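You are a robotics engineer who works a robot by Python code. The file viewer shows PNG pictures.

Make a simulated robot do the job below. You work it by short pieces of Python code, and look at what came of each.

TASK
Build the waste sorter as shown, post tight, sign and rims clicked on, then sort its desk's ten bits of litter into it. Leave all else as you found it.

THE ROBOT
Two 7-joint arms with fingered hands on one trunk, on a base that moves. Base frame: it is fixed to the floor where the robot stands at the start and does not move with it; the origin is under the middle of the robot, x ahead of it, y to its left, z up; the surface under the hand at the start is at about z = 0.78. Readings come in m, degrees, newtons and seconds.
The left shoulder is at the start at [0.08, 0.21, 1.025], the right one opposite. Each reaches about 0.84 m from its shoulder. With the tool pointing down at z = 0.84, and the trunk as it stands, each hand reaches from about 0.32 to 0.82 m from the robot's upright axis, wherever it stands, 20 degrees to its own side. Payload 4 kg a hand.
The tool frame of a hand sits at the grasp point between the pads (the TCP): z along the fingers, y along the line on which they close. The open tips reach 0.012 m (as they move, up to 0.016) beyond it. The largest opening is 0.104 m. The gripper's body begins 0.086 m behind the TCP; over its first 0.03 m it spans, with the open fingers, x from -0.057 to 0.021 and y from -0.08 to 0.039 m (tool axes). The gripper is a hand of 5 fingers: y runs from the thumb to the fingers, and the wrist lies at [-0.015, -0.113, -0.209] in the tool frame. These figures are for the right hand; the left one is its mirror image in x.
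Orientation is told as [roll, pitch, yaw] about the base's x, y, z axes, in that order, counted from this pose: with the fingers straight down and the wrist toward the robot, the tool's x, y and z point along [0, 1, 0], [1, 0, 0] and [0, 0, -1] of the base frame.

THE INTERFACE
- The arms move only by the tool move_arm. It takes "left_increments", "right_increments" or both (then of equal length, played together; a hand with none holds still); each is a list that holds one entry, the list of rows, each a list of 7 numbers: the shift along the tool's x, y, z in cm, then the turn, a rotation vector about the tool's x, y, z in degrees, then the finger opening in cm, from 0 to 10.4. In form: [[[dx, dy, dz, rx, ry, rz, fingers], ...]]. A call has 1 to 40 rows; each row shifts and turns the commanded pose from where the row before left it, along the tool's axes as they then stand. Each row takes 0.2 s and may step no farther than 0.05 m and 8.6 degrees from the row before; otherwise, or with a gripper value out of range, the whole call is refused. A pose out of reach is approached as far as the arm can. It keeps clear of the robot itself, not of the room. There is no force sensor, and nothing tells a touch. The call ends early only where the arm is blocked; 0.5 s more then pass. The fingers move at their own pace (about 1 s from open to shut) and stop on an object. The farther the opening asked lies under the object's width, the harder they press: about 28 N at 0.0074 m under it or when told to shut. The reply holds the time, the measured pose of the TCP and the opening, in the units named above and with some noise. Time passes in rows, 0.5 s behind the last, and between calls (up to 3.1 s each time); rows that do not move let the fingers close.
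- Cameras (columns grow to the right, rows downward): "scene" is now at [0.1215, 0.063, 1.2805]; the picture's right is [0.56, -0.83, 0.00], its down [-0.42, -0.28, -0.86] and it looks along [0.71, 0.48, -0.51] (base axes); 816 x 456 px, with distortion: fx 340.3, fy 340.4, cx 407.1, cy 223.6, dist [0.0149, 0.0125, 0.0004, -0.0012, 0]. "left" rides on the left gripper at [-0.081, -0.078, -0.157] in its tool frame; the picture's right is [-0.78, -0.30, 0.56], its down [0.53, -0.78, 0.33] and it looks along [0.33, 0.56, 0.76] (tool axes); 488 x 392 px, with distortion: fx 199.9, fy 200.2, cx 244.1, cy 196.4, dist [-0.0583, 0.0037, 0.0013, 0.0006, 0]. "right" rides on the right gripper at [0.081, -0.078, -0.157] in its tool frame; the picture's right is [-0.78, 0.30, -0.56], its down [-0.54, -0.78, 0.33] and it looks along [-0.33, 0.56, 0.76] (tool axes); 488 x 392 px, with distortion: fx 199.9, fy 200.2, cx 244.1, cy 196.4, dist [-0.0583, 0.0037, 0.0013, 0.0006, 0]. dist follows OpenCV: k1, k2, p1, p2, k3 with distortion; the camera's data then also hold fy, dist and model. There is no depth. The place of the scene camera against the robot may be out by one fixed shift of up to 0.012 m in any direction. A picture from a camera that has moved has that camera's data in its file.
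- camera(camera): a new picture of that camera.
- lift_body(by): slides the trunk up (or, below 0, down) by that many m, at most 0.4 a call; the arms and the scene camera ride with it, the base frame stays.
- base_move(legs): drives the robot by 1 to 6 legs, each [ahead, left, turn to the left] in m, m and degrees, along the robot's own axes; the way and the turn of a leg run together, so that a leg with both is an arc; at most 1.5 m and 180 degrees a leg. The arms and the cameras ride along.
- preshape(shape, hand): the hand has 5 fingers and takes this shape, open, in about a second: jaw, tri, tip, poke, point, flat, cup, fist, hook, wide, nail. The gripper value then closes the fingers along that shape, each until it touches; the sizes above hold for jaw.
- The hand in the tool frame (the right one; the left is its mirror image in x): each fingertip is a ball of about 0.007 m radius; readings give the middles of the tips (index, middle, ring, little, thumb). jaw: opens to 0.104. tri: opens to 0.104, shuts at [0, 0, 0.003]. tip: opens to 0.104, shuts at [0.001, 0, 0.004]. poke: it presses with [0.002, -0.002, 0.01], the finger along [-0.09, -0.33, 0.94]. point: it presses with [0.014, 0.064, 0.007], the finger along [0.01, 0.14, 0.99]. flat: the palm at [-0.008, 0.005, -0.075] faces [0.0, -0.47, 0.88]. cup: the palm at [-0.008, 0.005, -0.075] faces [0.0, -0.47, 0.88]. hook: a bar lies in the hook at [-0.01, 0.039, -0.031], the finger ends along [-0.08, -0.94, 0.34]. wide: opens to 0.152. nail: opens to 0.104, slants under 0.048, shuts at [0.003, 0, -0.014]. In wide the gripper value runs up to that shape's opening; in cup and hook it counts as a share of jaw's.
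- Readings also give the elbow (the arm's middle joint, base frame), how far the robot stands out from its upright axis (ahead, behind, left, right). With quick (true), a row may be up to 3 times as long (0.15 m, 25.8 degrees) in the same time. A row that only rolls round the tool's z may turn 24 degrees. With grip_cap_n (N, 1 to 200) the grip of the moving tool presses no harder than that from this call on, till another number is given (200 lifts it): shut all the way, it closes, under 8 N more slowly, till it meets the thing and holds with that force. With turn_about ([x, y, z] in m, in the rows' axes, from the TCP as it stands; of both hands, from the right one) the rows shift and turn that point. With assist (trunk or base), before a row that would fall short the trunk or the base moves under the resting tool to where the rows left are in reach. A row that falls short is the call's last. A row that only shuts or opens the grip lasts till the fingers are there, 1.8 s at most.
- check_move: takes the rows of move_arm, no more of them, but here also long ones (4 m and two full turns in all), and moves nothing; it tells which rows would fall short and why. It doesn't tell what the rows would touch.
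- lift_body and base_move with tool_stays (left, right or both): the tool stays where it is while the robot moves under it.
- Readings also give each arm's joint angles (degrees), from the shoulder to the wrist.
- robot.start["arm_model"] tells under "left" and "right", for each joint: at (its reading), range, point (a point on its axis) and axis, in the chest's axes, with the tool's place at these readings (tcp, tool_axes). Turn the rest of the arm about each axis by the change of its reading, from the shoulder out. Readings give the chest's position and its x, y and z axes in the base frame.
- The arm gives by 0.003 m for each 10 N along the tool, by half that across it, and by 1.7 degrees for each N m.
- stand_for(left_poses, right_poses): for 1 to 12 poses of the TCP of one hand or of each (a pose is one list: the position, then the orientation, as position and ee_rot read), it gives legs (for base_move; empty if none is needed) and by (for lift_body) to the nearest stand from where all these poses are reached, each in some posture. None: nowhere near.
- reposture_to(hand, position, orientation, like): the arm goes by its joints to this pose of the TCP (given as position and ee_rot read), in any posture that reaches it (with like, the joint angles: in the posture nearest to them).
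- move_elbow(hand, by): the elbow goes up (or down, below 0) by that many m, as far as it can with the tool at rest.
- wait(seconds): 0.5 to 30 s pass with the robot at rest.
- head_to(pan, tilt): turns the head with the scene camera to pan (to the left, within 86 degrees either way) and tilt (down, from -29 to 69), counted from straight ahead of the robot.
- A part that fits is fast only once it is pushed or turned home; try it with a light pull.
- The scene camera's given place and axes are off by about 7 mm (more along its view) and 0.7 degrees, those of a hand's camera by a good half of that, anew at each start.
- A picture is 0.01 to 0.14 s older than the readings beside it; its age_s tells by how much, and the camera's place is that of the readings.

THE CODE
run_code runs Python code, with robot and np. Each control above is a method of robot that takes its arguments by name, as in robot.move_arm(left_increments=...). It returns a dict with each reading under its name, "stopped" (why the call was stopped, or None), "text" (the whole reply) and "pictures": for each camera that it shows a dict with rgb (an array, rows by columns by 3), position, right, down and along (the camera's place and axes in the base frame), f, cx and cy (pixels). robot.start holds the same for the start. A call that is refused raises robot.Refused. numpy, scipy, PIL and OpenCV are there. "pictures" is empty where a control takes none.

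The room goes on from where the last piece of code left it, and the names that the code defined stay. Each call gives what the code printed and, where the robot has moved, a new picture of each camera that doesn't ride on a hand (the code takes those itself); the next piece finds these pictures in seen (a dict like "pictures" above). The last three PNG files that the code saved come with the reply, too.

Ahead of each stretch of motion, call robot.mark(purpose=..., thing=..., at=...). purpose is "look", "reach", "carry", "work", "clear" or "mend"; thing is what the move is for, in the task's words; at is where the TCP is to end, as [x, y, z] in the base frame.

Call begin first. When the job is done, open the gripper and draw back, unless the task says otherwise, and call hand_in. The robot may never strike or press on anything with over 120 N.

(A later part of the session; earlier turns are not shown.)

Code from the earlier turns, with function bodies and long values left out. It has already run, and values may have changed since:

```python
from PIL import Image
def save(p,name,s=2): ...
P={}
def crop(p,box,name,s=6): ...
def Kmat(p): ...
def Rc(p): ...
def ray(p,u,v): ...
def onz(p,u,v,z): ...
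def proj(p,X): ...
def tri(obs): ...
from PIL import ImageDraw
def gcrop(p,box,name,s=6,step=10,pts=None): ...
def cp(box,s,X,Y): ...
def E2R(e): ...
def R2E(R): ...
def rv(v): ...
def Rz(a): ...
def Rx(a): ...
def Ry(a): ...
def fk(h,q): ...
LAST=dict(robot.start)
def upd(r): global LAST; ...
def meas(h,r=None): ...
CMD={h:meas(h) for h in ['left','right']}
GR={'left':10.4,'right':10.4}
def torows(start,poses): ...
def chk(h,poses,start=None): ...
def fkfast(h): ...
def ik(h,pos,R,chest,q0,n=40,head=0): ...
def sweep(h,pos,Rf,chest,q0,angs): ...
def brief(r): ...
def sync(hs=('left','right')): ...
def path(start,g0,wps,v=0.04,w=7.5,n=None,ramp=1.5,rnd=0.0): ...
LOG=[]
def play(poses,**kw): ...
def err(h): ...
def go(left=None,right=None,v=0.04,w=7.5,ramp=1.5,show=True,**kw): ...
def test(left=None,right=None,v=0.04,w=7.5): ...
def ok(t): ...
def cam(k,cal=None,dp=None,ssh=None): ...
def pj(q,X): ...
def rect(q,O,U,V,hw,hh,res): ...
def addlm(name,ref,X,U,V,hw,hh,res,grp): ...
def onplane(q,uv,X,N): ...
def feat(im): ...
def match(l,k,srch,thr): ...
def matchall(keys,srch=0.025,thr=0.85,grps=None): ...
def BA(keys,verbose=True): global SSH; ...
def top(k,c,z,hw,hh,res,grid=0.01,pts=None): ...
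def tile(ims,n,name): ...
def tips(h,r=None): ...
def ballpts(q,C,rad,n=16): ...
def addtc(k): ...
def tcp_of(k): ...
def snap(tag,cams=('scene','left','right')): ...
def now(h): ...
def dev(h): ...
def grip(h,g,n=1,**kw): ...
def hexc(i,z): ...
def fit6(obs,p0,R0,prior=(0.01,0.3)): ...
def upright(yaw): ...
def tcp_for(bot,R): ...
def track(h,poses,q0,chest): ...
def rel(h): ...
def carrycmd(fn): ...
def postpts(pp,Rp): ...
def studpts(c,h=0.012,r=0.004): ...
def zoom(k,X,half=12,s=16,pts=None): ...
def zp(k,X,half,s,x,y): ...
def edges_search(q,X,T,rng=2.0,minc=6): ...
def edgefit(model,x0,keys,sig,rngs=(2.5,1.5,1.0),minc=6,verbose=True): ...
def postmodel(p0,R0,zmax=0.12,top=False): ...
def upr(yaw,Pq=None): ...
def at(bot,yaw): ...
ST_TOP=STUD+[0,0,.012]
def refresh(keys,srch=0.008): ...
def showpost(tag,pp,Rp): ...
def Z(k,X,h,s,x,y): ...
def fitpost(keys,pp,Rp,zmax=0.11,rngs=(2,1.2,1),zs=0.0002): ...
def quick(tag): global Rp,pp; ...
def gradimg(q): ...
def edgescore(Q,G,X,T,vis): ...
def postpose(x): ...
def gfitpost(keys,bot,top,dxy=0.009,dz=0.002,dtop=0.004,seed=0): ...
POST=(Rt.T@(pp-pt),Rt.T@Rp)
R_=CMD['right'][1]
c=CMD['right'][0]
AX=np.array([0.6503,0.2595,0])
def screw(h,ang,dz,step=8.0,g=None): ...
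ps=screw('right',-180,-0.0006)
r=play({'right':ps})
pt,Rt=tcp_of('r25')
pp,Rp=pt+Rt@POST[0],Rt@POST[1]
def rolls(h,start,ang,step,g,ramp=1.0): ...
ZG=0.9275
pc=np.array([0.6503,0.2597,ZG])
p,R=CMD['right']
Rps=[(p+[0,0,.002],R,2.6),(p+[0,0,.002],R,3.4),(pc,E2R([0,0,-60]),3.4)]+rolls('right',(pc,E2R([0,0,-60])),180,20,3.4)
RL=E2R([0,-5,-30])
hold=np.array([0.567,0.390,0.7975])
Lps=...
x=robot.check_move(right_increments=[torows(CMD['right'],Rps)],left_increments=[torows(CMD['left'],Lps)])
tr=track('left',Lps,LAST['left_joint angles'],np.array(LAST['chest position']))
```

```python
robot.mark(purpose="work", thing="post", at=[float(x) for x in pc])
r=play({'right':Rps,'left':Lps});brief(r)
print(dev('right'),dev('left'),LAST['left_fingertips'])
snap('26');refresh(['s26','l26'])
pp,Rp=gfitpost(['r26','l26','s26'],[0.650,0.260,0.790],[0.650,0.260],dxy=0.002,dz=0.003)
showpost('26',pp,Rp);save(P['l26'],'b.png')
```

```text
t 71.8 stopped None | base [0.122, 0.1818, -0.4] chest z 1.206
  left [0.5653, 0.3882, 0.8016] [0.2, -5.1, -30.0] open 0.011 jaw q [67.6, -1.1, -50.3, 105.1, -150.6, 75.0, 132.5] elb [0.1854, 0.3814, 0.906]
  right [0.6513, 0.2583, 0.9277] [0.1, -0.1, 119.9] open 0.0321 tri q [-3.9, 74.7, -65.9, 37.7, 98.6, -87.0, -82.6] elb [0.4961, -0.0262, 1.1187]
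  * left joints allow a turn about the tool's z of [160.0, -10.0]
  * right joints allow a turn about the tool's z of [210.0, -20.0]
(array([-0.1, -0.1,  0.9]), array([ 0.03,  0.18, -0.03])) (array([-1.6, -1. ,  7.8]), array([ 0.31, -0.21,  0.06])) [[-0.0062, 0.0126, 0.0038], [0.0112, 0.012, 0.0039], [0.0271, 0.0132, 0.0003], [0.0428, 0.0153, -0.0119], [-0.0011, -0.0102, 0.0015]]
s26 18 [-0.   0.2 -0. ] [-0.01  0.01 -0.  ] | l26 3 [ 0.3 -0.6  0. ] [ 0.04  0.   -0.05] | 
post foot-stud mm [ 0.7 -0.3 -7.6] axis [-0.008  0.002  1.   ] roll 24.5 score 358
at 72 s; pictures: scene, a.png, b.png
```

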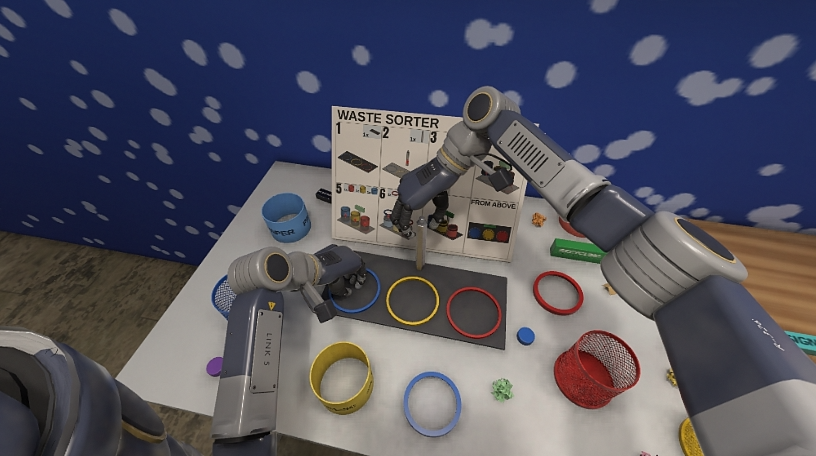

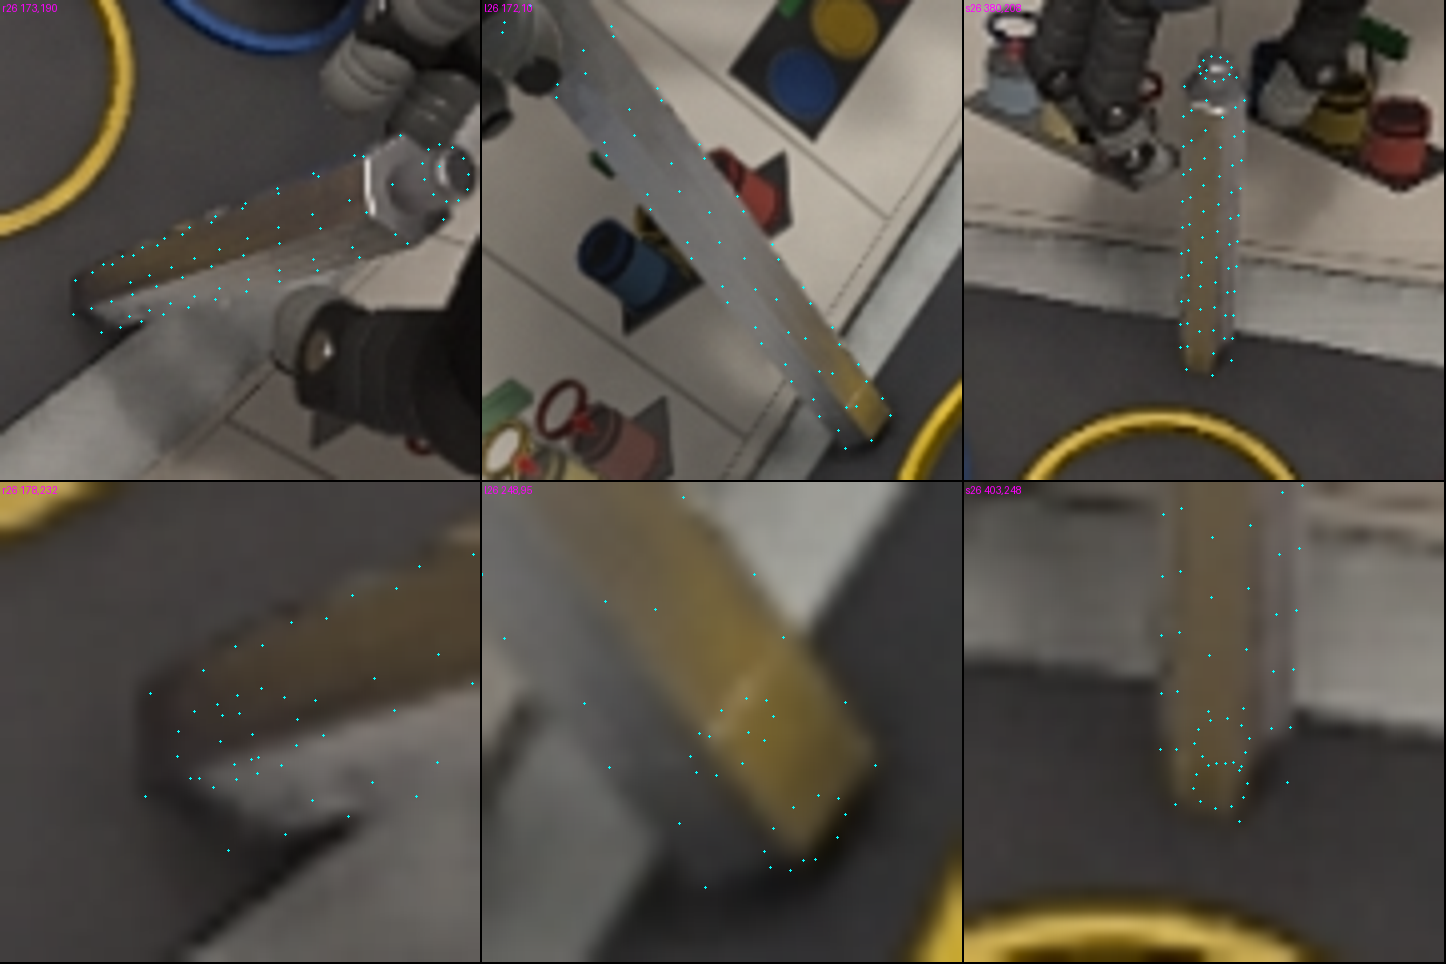

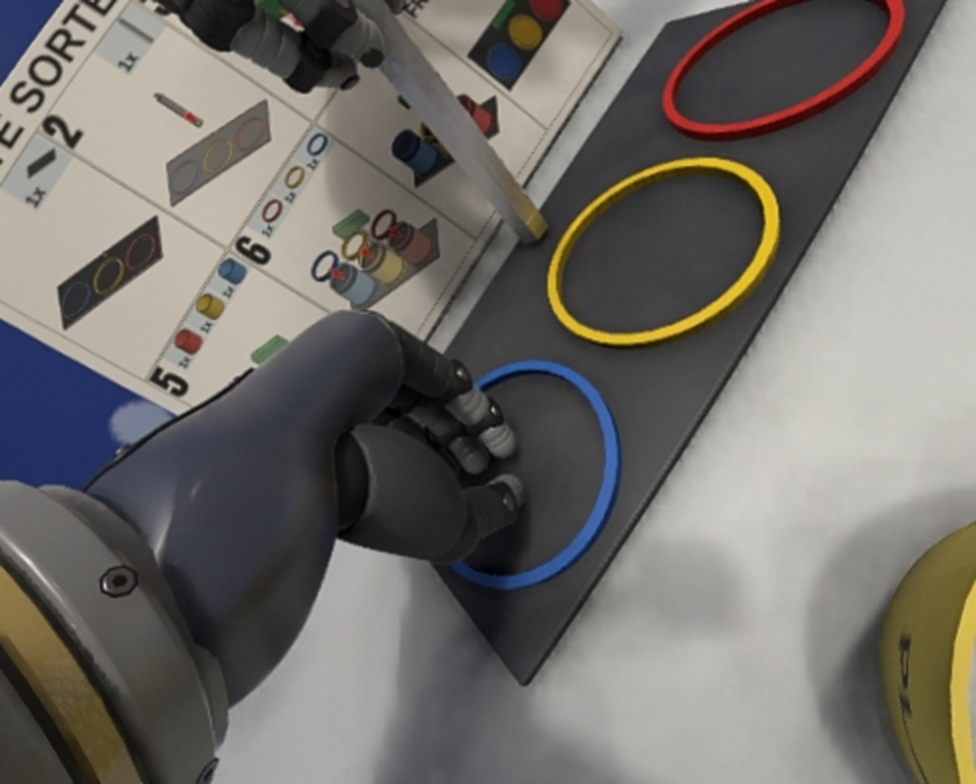

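```python
R120=E2R([0,0,120]);Rm60=E2R([0,0,-60])
def stroke(tag,cap=14,ang=180,step=14,left=None,dz=0.0012):
    p=pc.copy();R0_=CMD['right'][1]
    ps=[(p,R0_,0.0),(p-[0,0,dz],R0_,0.0)]+rolls('right',(p-[0,0,dz],R0_),-ang,step,0.0)
    d={'right':ps}
    if left is not None: d['left']=left
    r=play(d,grip_cap_n=cap)
    print('t',r['t'],r['stopped'],'open',r['right_opening'],[r['right_fingertips'][i] for i in(0,1,4)],dev('right'),dev('left'))
    snap(tag);return r
def back(tag,ang=180):
    R0_=CMD['right'][1]
    ps=[(CMD['right'][0],R0_,2.6),(pc,R0_,3.4)]+rolls('right',(pc,R0_),ang,20,3.4)
    r=play({'right':ps});print('t',r['t'],r['stopped']);snap(tag)
def foot(tags):
    ims=[]
    for t in tags:
        ims.append(np.array(Image.fromarray(P['l'+t]['rgb']).crop((243,92,283,132)).resize((320,320),Image.BICUBIC)))
    for t in tags:
        ims.append(np.array(Image.fromarray(P['r'+t]['rgb']).crop((225,200,285,260)).resize((320,320),Image.BICUBIC)))
    for t in tags:
        ims.append(np.array(Image.fromarray(P['s'+t]['rgb']).crop((390,210,454,274)).resize((320,320),Image.BICUBIC)))
    tile(ims,len(tags),'a.png')
stroke('27',left=[(CMD['left'][0]+[0,0,.003],RL,1.0)])
foot(['26','27'])
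```

```text
t 75.4 None open 0.0079 [[0.0106, 0.0112, 0.0038], [-0.0079, 0.0098, 0.0034], [-0.0033, -0.0143, 0.0023]] (array([ 0. , -1.8, -0.5]), array([-0.02, -0.12,  0.35])) (array([-1.4, -2.4,  6.5]), array([ 0.26, -0.34,  0.  ]))
at 75 s; pictures: scene, a.png
```

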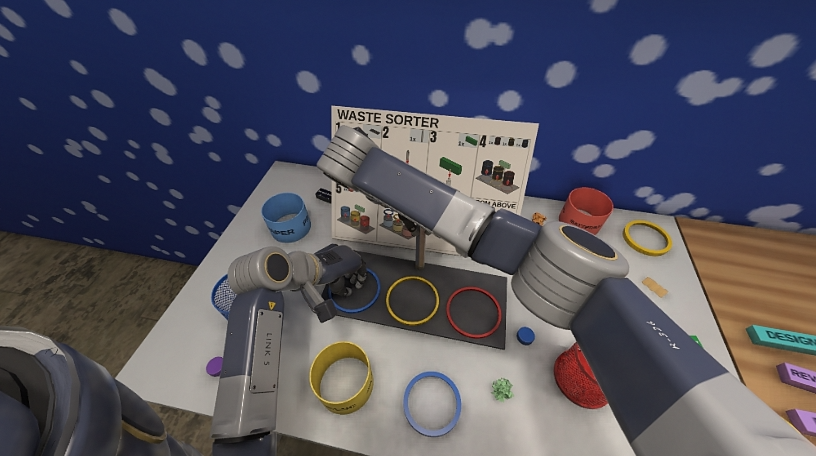

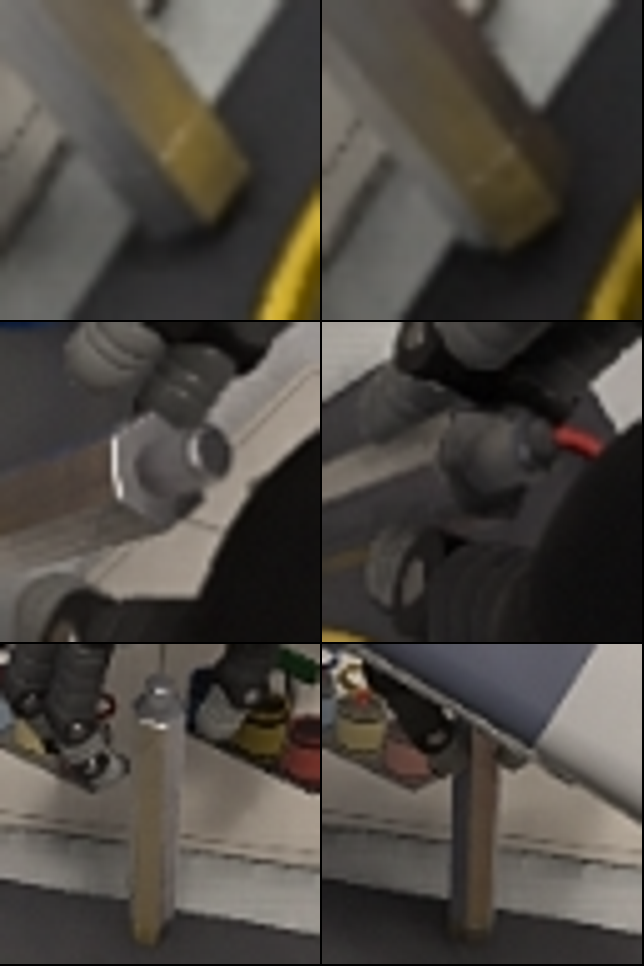

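```python
def platemodel(x,q,k):
    cx,cy,a,hx,hy,zt,zb=x;R=Rz(a);C=np.array([cx,cy,0]);X=[];T=[];V=[]
    for n,h,t,L in [([1,0,0],hx,[0,1,0],hy),([-1,0,0],hx,[0,1,0],hy),([0,1,0],hy,[1,0,0],hx),([0,-1,0],hy,[1,0,0],hx)]:
        n=R@np.array(n,float);t=R@np.array(t,float);facing=(q['position']-C-n*h)@n>0
        for s in np.linspace(-.92,.92,24):
            X.append(C+n*h+t*L*s+[0,0,zb if facing else zt]);T.append(t);V.append(True)
    return np.array(X),np.array(T),np.array(V)
ks=['s0','s3','s10','s13','l0','l2','r0','r2','r10','r13','l13','l10','r9','r25','l26']
PL=edgefit(platemodel,[0.5863,0.2585,0.6,0.0775,0.188,0.787,0.783],ks,[.003,.003,1,.003,.003,.005,.005],rngs=(3,2,1.2),minc=15)
gcrop(cam('l26'),(230,160,340,350),'a.png',7)
gcrop(cam('r13'),(50,200,220,380),'b.png',7)
```

```text
fit [ 0.5859  0.26   -0.1149  0.08    0.1899  0.7866  0.7838] sd [0.     0.     0.0135 0.     0.     0.0001 0.0001] {'s0': (69, 0.05), 's3': (96, 0.07), 's10': (78, 0.17), 's13': (95, 0.07), 'l0': (96, 0.07), 'l2': (96, 0.07), 'r0': (89, 0.05), 'r2': (96, 0.07), 'r10': (87, 0.17), 'r13': (89, 0.07), 'l13': (90, 0.07), 'l10': (34, 0.32), 'r9': (33, 0.07), 'r25': (42, 0.19), 'l26': (59, 0.08)}
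at 75 s; pictures: a.png, b.png
```

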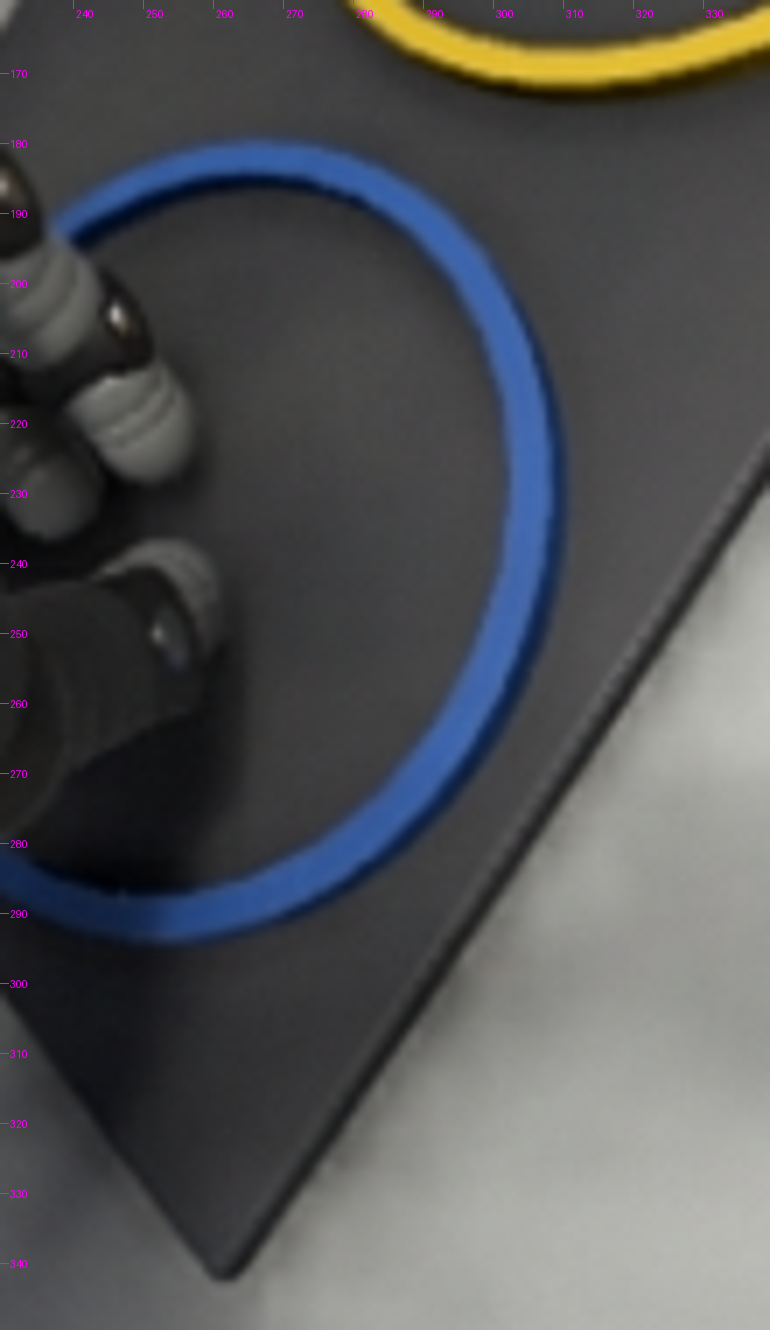

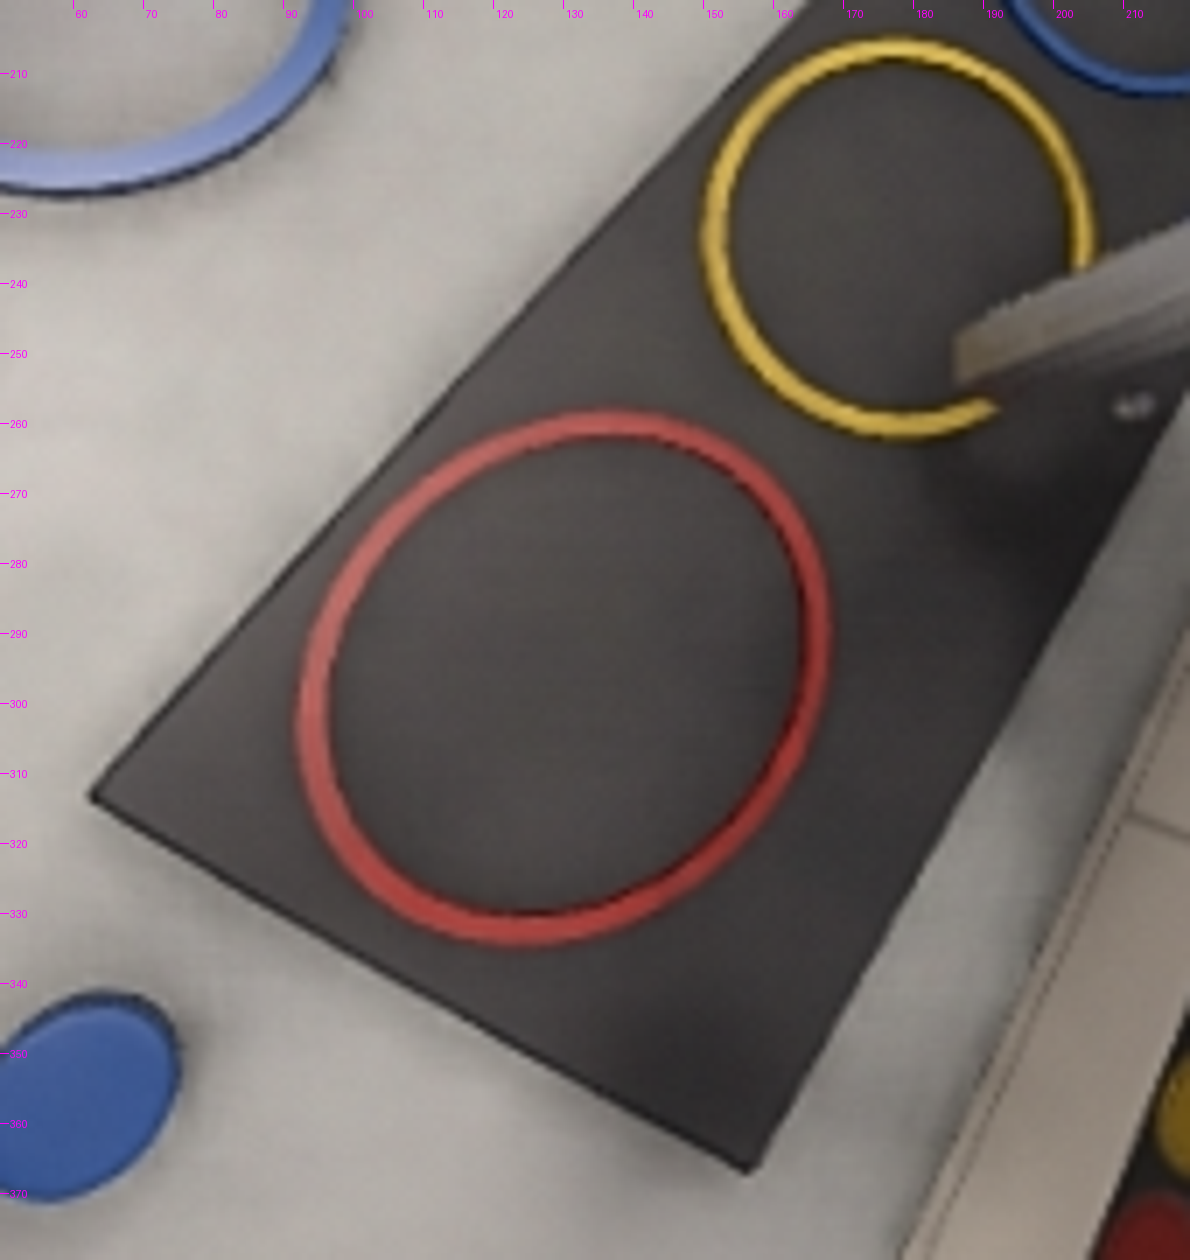

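```python
print(LAST['text'])
print(CMD['left'][0],now('left')[0]);print(tips('left'))
save(P['r27'],'a.png');save(P['r26'],'b.png');gcrop(cam('s27'),(190,225,400,400),'c.png',6)
```

```text
t: 75.4
left_position: [0.5661, 0.3864, 0.8022]
left_ee_rot: [0.4, -5.2, -30.0]
left_opening: 0.0097
left_shape: jaw
left_fingertips: [[-0.0062, 0.0126, 0.0038], [0.0112, 0.012, 0.0039], [0.0271, 0.0132, 0.0003], [0.0428, 0.0153, -0.0119], [-0.0002, -0.012, 0.0034]]
left_joint angles: [67.5, -1.0, -50.3, 105.3, -150.4, 75.0, 132.7]
left_elbow: [0.1848, 0.3833, 0.9052]
right_position: [0.649, 0.258, 0.9271]
right_ee_rot: [0.1, -0.1, -59.7]
right_opening: 0.0079
right_shape: tri
right_fingertips: [[0.0106, 0.0112, 0.0038], [-0.0079, 0.0098, 0.0034], [-0.0249, -0.0038, -0.0662], [-0.0369, -0.0061, -0.0694], [-0.0033, -0.0143, 0.0023]]
right_joint angles: [-24.2, 72.2, -66.3, 46.6, 28.3, -113.7, 117.5]
right_elbow: [0.4708, 0.071, 1.1075]
left joints allow a turn about the tool's z of: [170.0, -10.0]
right joints allow a turn about the tool's z of: [30.0, -200.0]
trunk travel left (down, up): [-0.581, 0.259]
robot x, y, heading: [0.122, 0.1818, -0.4]
stands out: [0.562, 0.27, 0.339, 0.296]
chest position: [0.1266, 0.182, 1.2048]
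chest axes: [[1.0, -0.0042, -0.0004], [0.0042, 1.0, 0.0005], [0.0004, -0.0005, 1.0]]
head pan, tilt: [12.1, 49.9]
[0.567  0.39   0.7955] [0.5656 0.3876 0.802 ]
[[0.5742 0.3746 0.7995]
 [0.5824 0.39   0.7995]
 [0.591  0.4033 0.8033]
 [0.5997 0.4163 0.8157]
 [0.5559 0.3921 0.7977]]
at 75 s; pictures: a.png, b.png, c.png
```

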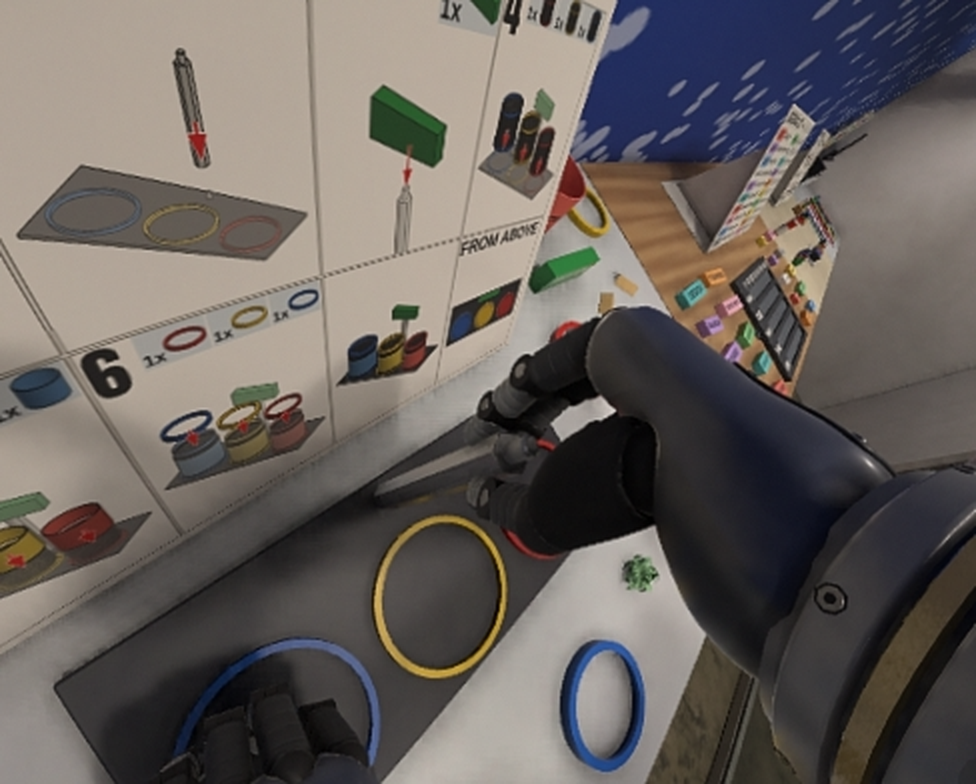

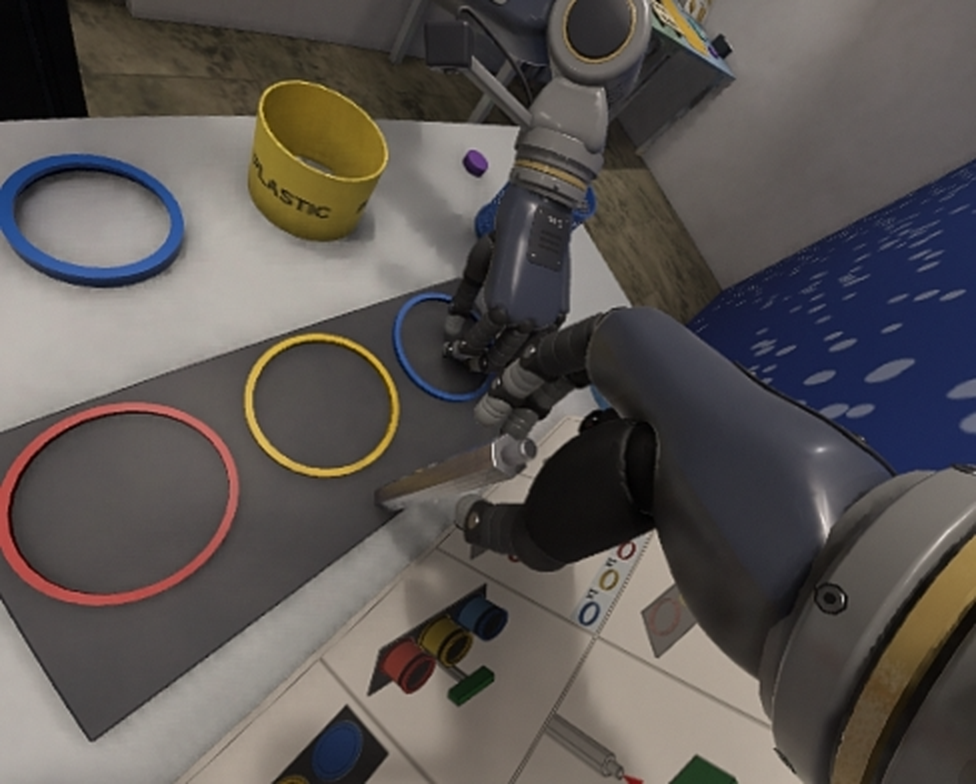

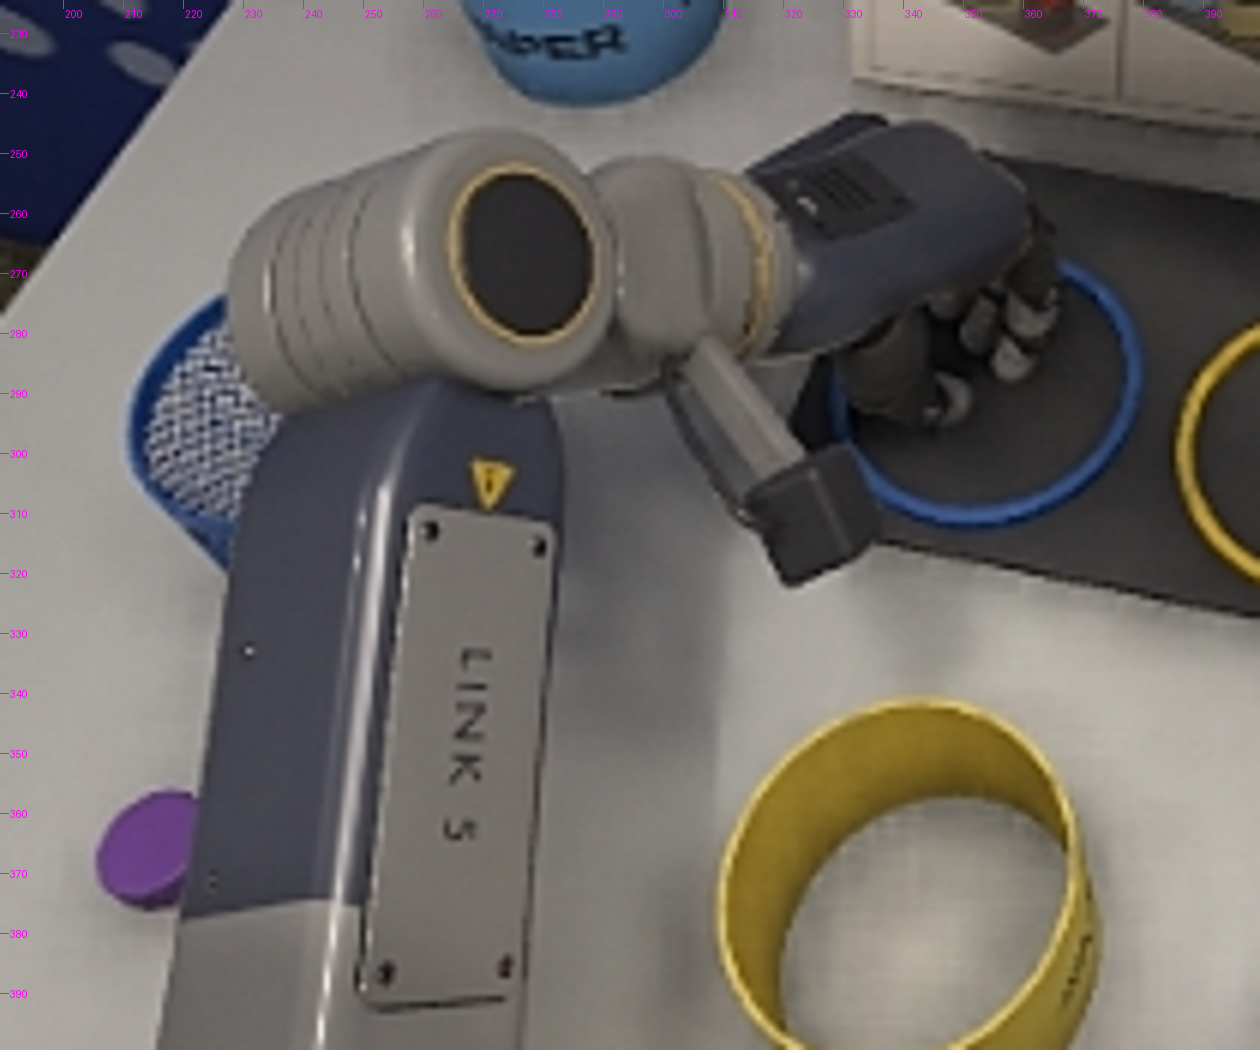

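```python
def back(tag,ang=180,left=None):
    R0_=CMD['right'][1]
    ps=[(CMD['right'][0],R0_,2.6),(pc,R0_,3.4)]+rolls('right',(pc,R0_),ang,20,3.4)
    d={'right':ps}
    if left is not None: d['left']=left
    r=play(d);print('t',r['t'],r['stopped'],dev('right'),dev('left'),r['left_fingertips']);snap(tag)
back('28',left=[(CMD['left'][0]-[0,0,.002],RL,1.0),(CMD['left'][0]-[0,0,.004],RL,1.0)])
refresh(['s28','l28'])
pp,Rp=gfitpost(['r28','l28','s28'],[0.650,0.260,0.790],[0.650,0.260],dxy=0.002,dz=0.003)
foot(['26','27','28'])
```

```text
t 78.2 None (array([0. , 1.1, 2.2]), array([-0.08,  0.21,  0.43])) (array([-1.4, -2.3, 10.3]), array([ 0.37, -0.26,  0.03])) [[-0.0062, 0.0126, 0.0038], [0.0112, 0.012, 0.0039], [0.0271, 0.0132, 0.0003], [0.0428, 0.0153, -0.0119], [-0.0002, -0.012, 0.0034]]
s28 18 [-0.1  0.2 -0. ] [-0.01  0.    0.  ] | l28 3 [ 0.1 -0.2 -0.3] [ 0.03  0.02 -0.01] | 
post foot-stud mm [ 0.   0.4 -7.1] axis [-0.004 -0.001  1.   ] roll -1.7 score 408
at 78 s; pictures: scene, a.png
```

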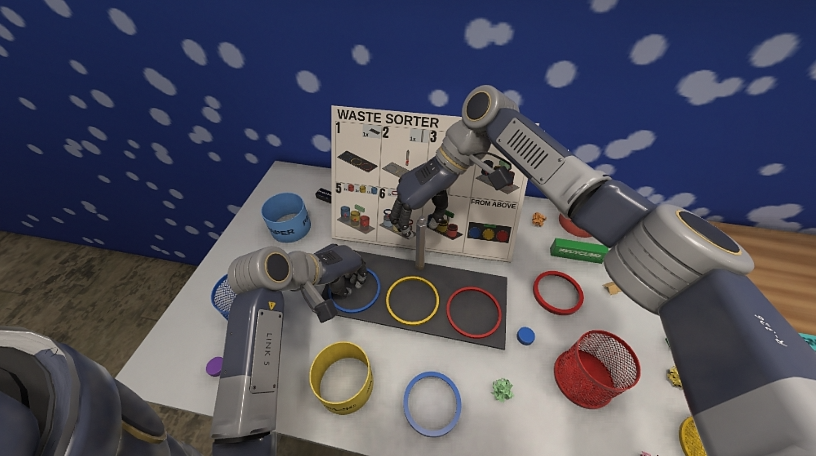

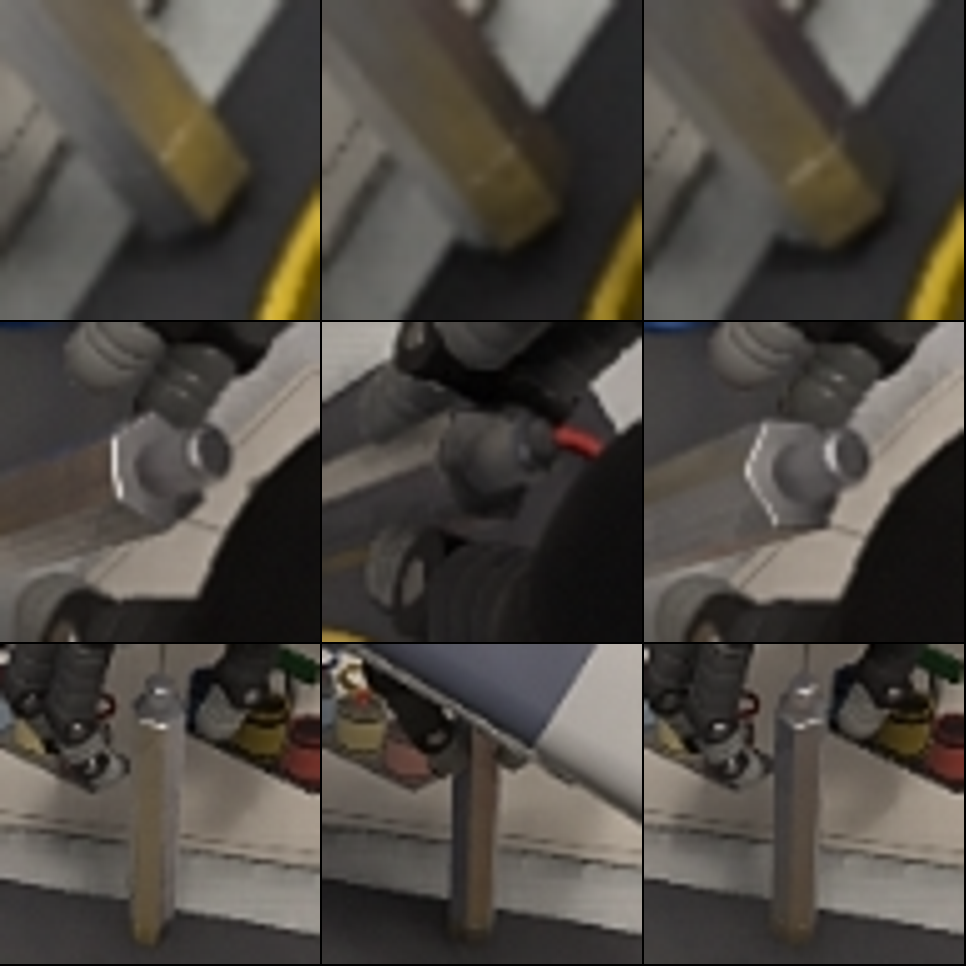

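```python
for r in LOG[-7:]: print(r['t'],r['chest position'],r['chest axes'][2],r['left_position'],r['left_joint angles'])
for t in ['24','25','26','27','28']: print(t,P['s'+t]['position'],P['s'+t]['along'],P['s'+t]['right'],tcp_of('l'+t)[0])
q=cam('r28');T=tips('left')
gcrop(q,(195,120,285,210),'a.png',12,pts=np.r_[pj(q,ballpts(q,T,0.007)),pj(q,np.c_[T[:,:2],np.full(5,0.7866)])])
x=chk('left',[(CMD['left'][0]-[0,0,.02],RL)]);print(x['text'])
```

```text
60.2 [0.1292, 0.1842, 1.2065] [0.0029, 0.001, 1.0] [0.5798, 0.4377, 0.9419] [66.4, 23.5, -45.5, 114.4, -131.1, 89.6, 150.6]
61.5 [0.1295, 0.1838, 1.2065] [0.0032, 0.0007, 1.0] [0.5801, 0.4375, 0.9418] [66.4, 23.5, -45.5, 114.4, -131.1, 89.6, 150.6]
62.3 [0.1287, 0.1839, 1.2067] [0.0024, 0.0007, 1.0] [0.5795, 0.4375, 0.942] [66.4, 23.5, -45.5, 114.3, -131.1, 89.6, 150.6]
68.0 [0.1287, 0.1833, 1.2059] [0.002, 0.0012, 1.0] [0.5794, 0.4378, 0.9418] [66.4, 23.4, -45.6, 114.3, -131.3, 89.5, 150.6]
71.8 [0.1278, 0.1807, 1.206] [0.0005, -0.0003, 1.0] [0.5653, 0.3882, 0.8016] [67.6, -1.1, -50.3, 105.1, -150.6, 75.0, 132.5]
75.4 [0.1266, 0.182, 1.2048] [0.0004, -0.0005, 1.0] [0.5661, 0.3864, 0.8022] [67.5, -1.0, -50.3, 105.3, -150.4, 75.0, 132.7]
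78.2 [0.1271, 0.182, 1.2044] [0.0008, -0.0005, 1.0] [0.5661, 0.3865, 0.8019] [67.4, -1.1, -50.3, 105.4, -150.6, 75.1, 132.8]
24 [0.2477 0.2014 1.4271] [ 0.628   0.1313 -0.767 ] [ 0.205  -0.9788  0.0002] [0.5789 0.4374 0.9408]
25 [0.2471 0.2021 1.4274] [ 0.6283  0.131  -0.7668] [ 0.205  -0.9788  0.0008] [0.5788 0.4376 0.9406]
26 [0.245 0.2   1.427] [ 0.6295  0.132  -0.7657] [ 0.2049 -0.9788 -0.0004] [0.5654 0.389  0.8003]
27 [0.2449 0.1997 1.4264] [ 0.6295  0.1322 -0.7656] [ 0.2048 -0.9788 -0.0006] [0.5656 0.3876 0.802 ]
28 [0.2454 0.1997 1.4259] [ 0.6293  0.1322 -0.7659] [ 0.2048 -0.9788 -0.0006] [0.5656 0.3877 0.8018]
every row is in reach
left fingertips at the last pose, as now bent (base frame): [[0.573, 0.377, 0.769], [0.582, 0.392, 0.769], [0.591, 0.405, 0.773], [0.599, 0.419, 0.785], [0.556, 0.394, 0.768]]
at 78 s; pictures: scene, a.png
```

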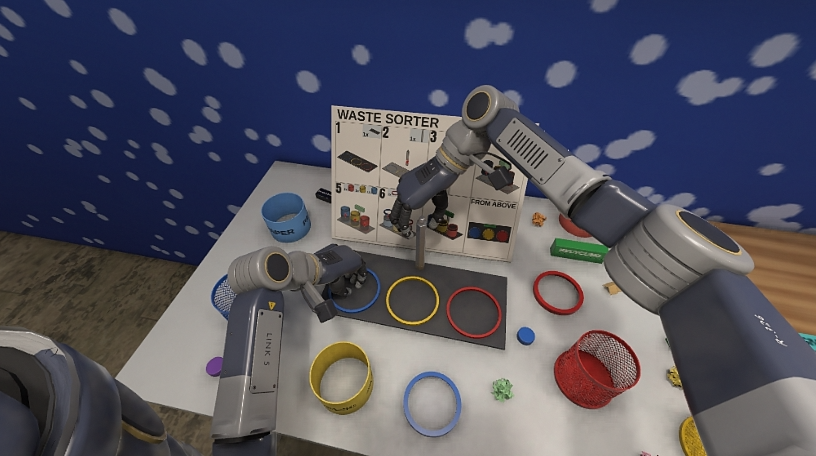

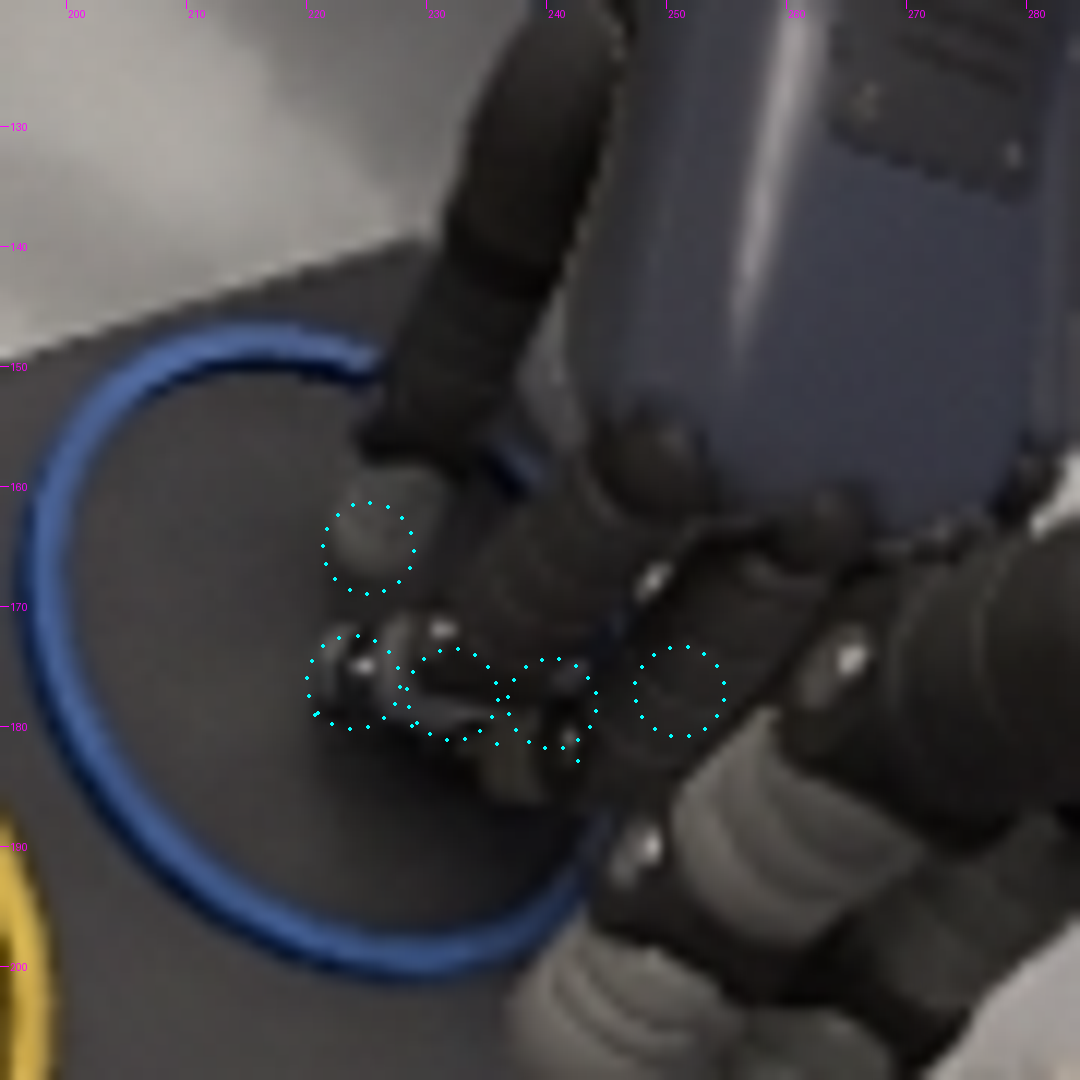

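```python
def circmodel(r0=None):
    th=np.linspace(0,2*np.pi,36,endpoint=False)
    def m(x,q,k):
        return np.c_[x[0]+x[3]*np.cos(th),x[1]+x[3]*np.sin(th),np.full(36,x[2])],np.c_[-np.sin(th),np.cos(th),0*th],np.ones(36,bool)
    return m
def side(k,c,hw,hh,res):
    q=cam(k);d=np.array(c)-q['position'];d[2]=0;d/=np.linalg.norm(d);U=np.cross(d,[0,0,1.])
    im,_=rect(q,np.array(c),U,np.array([0,0,-1.]),hw,hh,res);im=Image.fromarray(im);dr=ImageDraw.Draw(im)
    for z in np.arange(np.ceil((c[2]-hh)/.005),np.floor((c[2]+hh)/.005)+1)*.005:
        Y=(c[2]+hh-z)/res;dr.line([(0,Y),(10,Y)],fill=(255,0,255));dr.line([(im.width/2-3,Y),(im.width/2+3,Y)],fill=(255,0,255));dr.text((12,Y-5),'%d'%round(z*1000),fill=(255,0,255))
    dr.text((im.width-40,im.height-14),k,fill=(255,0,255));return np.array(im)
def posth(tags):
    tile([top('r'+t,(0.650,0.260),0.9525,0.016,0.016,0.0001,0.005) for t in tags]+[top('s'+t,(0.650,0.260),0.9525,0.016,0.016,0.0001,0.005) for t in tags]+[side('l'+t,(0.650,0.260,0.795),0.016,0.02,0.0001) for t in tags],len(tags),'a.png')
posth(['26','28'])
```

```text
at 78 s; pictures: a.png
```

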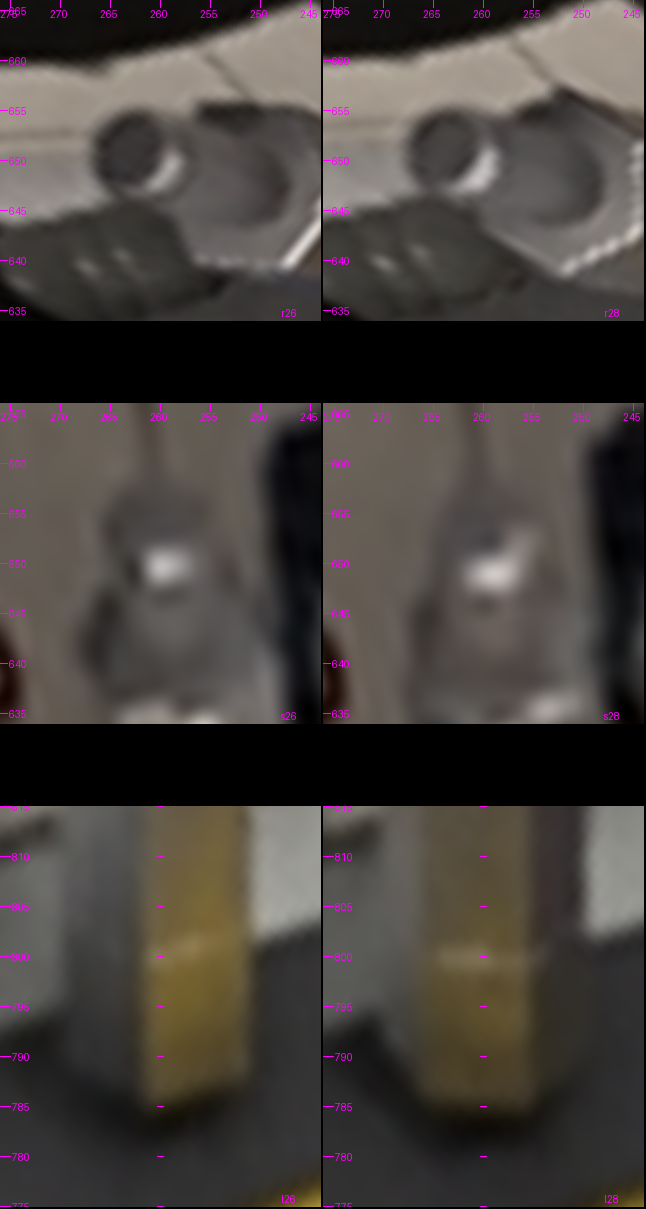

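```python
stroke('29',left=[(CMD['left'][0]+[0,0,.003],RL,1.0),(CMD['left'][0]+[0,0,.006],RL,1.0)])
back('30');stroke('31');back('32')
refresh(['s30','l30','s32','l32'])
posth(['26','28','30','32'])
```

```text
t 81.9 None open 0.0098 [[0.0088, 0.0111, 0.0043], [-0.0094, 0.0103, 0.0039], [-0.0021, -0.0149, 0.0028]] (array([-1. , -3. ,  0.3]), array([-0.38, -0.18, -0.03])) (array([-2.9, -1.9,  4.5]), array([ 0.38, -0.11, -0.02]))
t 85.8 None (array([0.4, 0.7, 2.7]), array([0.06, 0.12, 0.32])) (array([-3.1, -1.8,  4.4]), array([ 0.39, -0.02, -0.01])) [[-0.0062, 0.0126, 0.0038], [0.0112, 0.012, 0.0039], [0.0271, 0.0132, 0.0003], [0.0428, 0.0153, -0.0119], [-0.0002, -0.0138, 0.0027]]
t 90.0 None open 0.0125 [[0.0098, 0.0108, 0.004], [-0.0099, 0.0095, 0.0032], [-0.0019, -0.0141, 0.0015]] (array([-0.8, -1.7, -0.1]), array([-0.45, -0.08,  0.06])) (array([-3.4, -1.8,  4.3]), array([ 0.43, -0.12, -0.02]))
t 94.3 None (array([1.3, 0.5, 1.5]), array([ 0.23,  0.27, -0.2 ])) (array([-2.8, -1.7,  4. ]), array([ 0.38, -0.03, -0.04])) [[-0.0062, 0.0126, 0.0038], [0.0112, 0.012, 0.0039], [0.0271, 0.0132, 0.0003], [0.0428, 0.0153, -0.0119], [-0.0002, -0.0138, 0.0027]]
s30 18 [-0.1  0.2 -0. ] [-0.01  0.01 -0.  ] | l30 3 [ 0.   0.4 -0.3] [0.03 0.02 0.03] | s32 18 [-0.1  0.2 -0. ] [-0.  0. -0.] | l32 3 [ 0.   0.4 -0.3] [0.02 0.02 0.04] |
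at 94 s; pictures: scene, a.png
```

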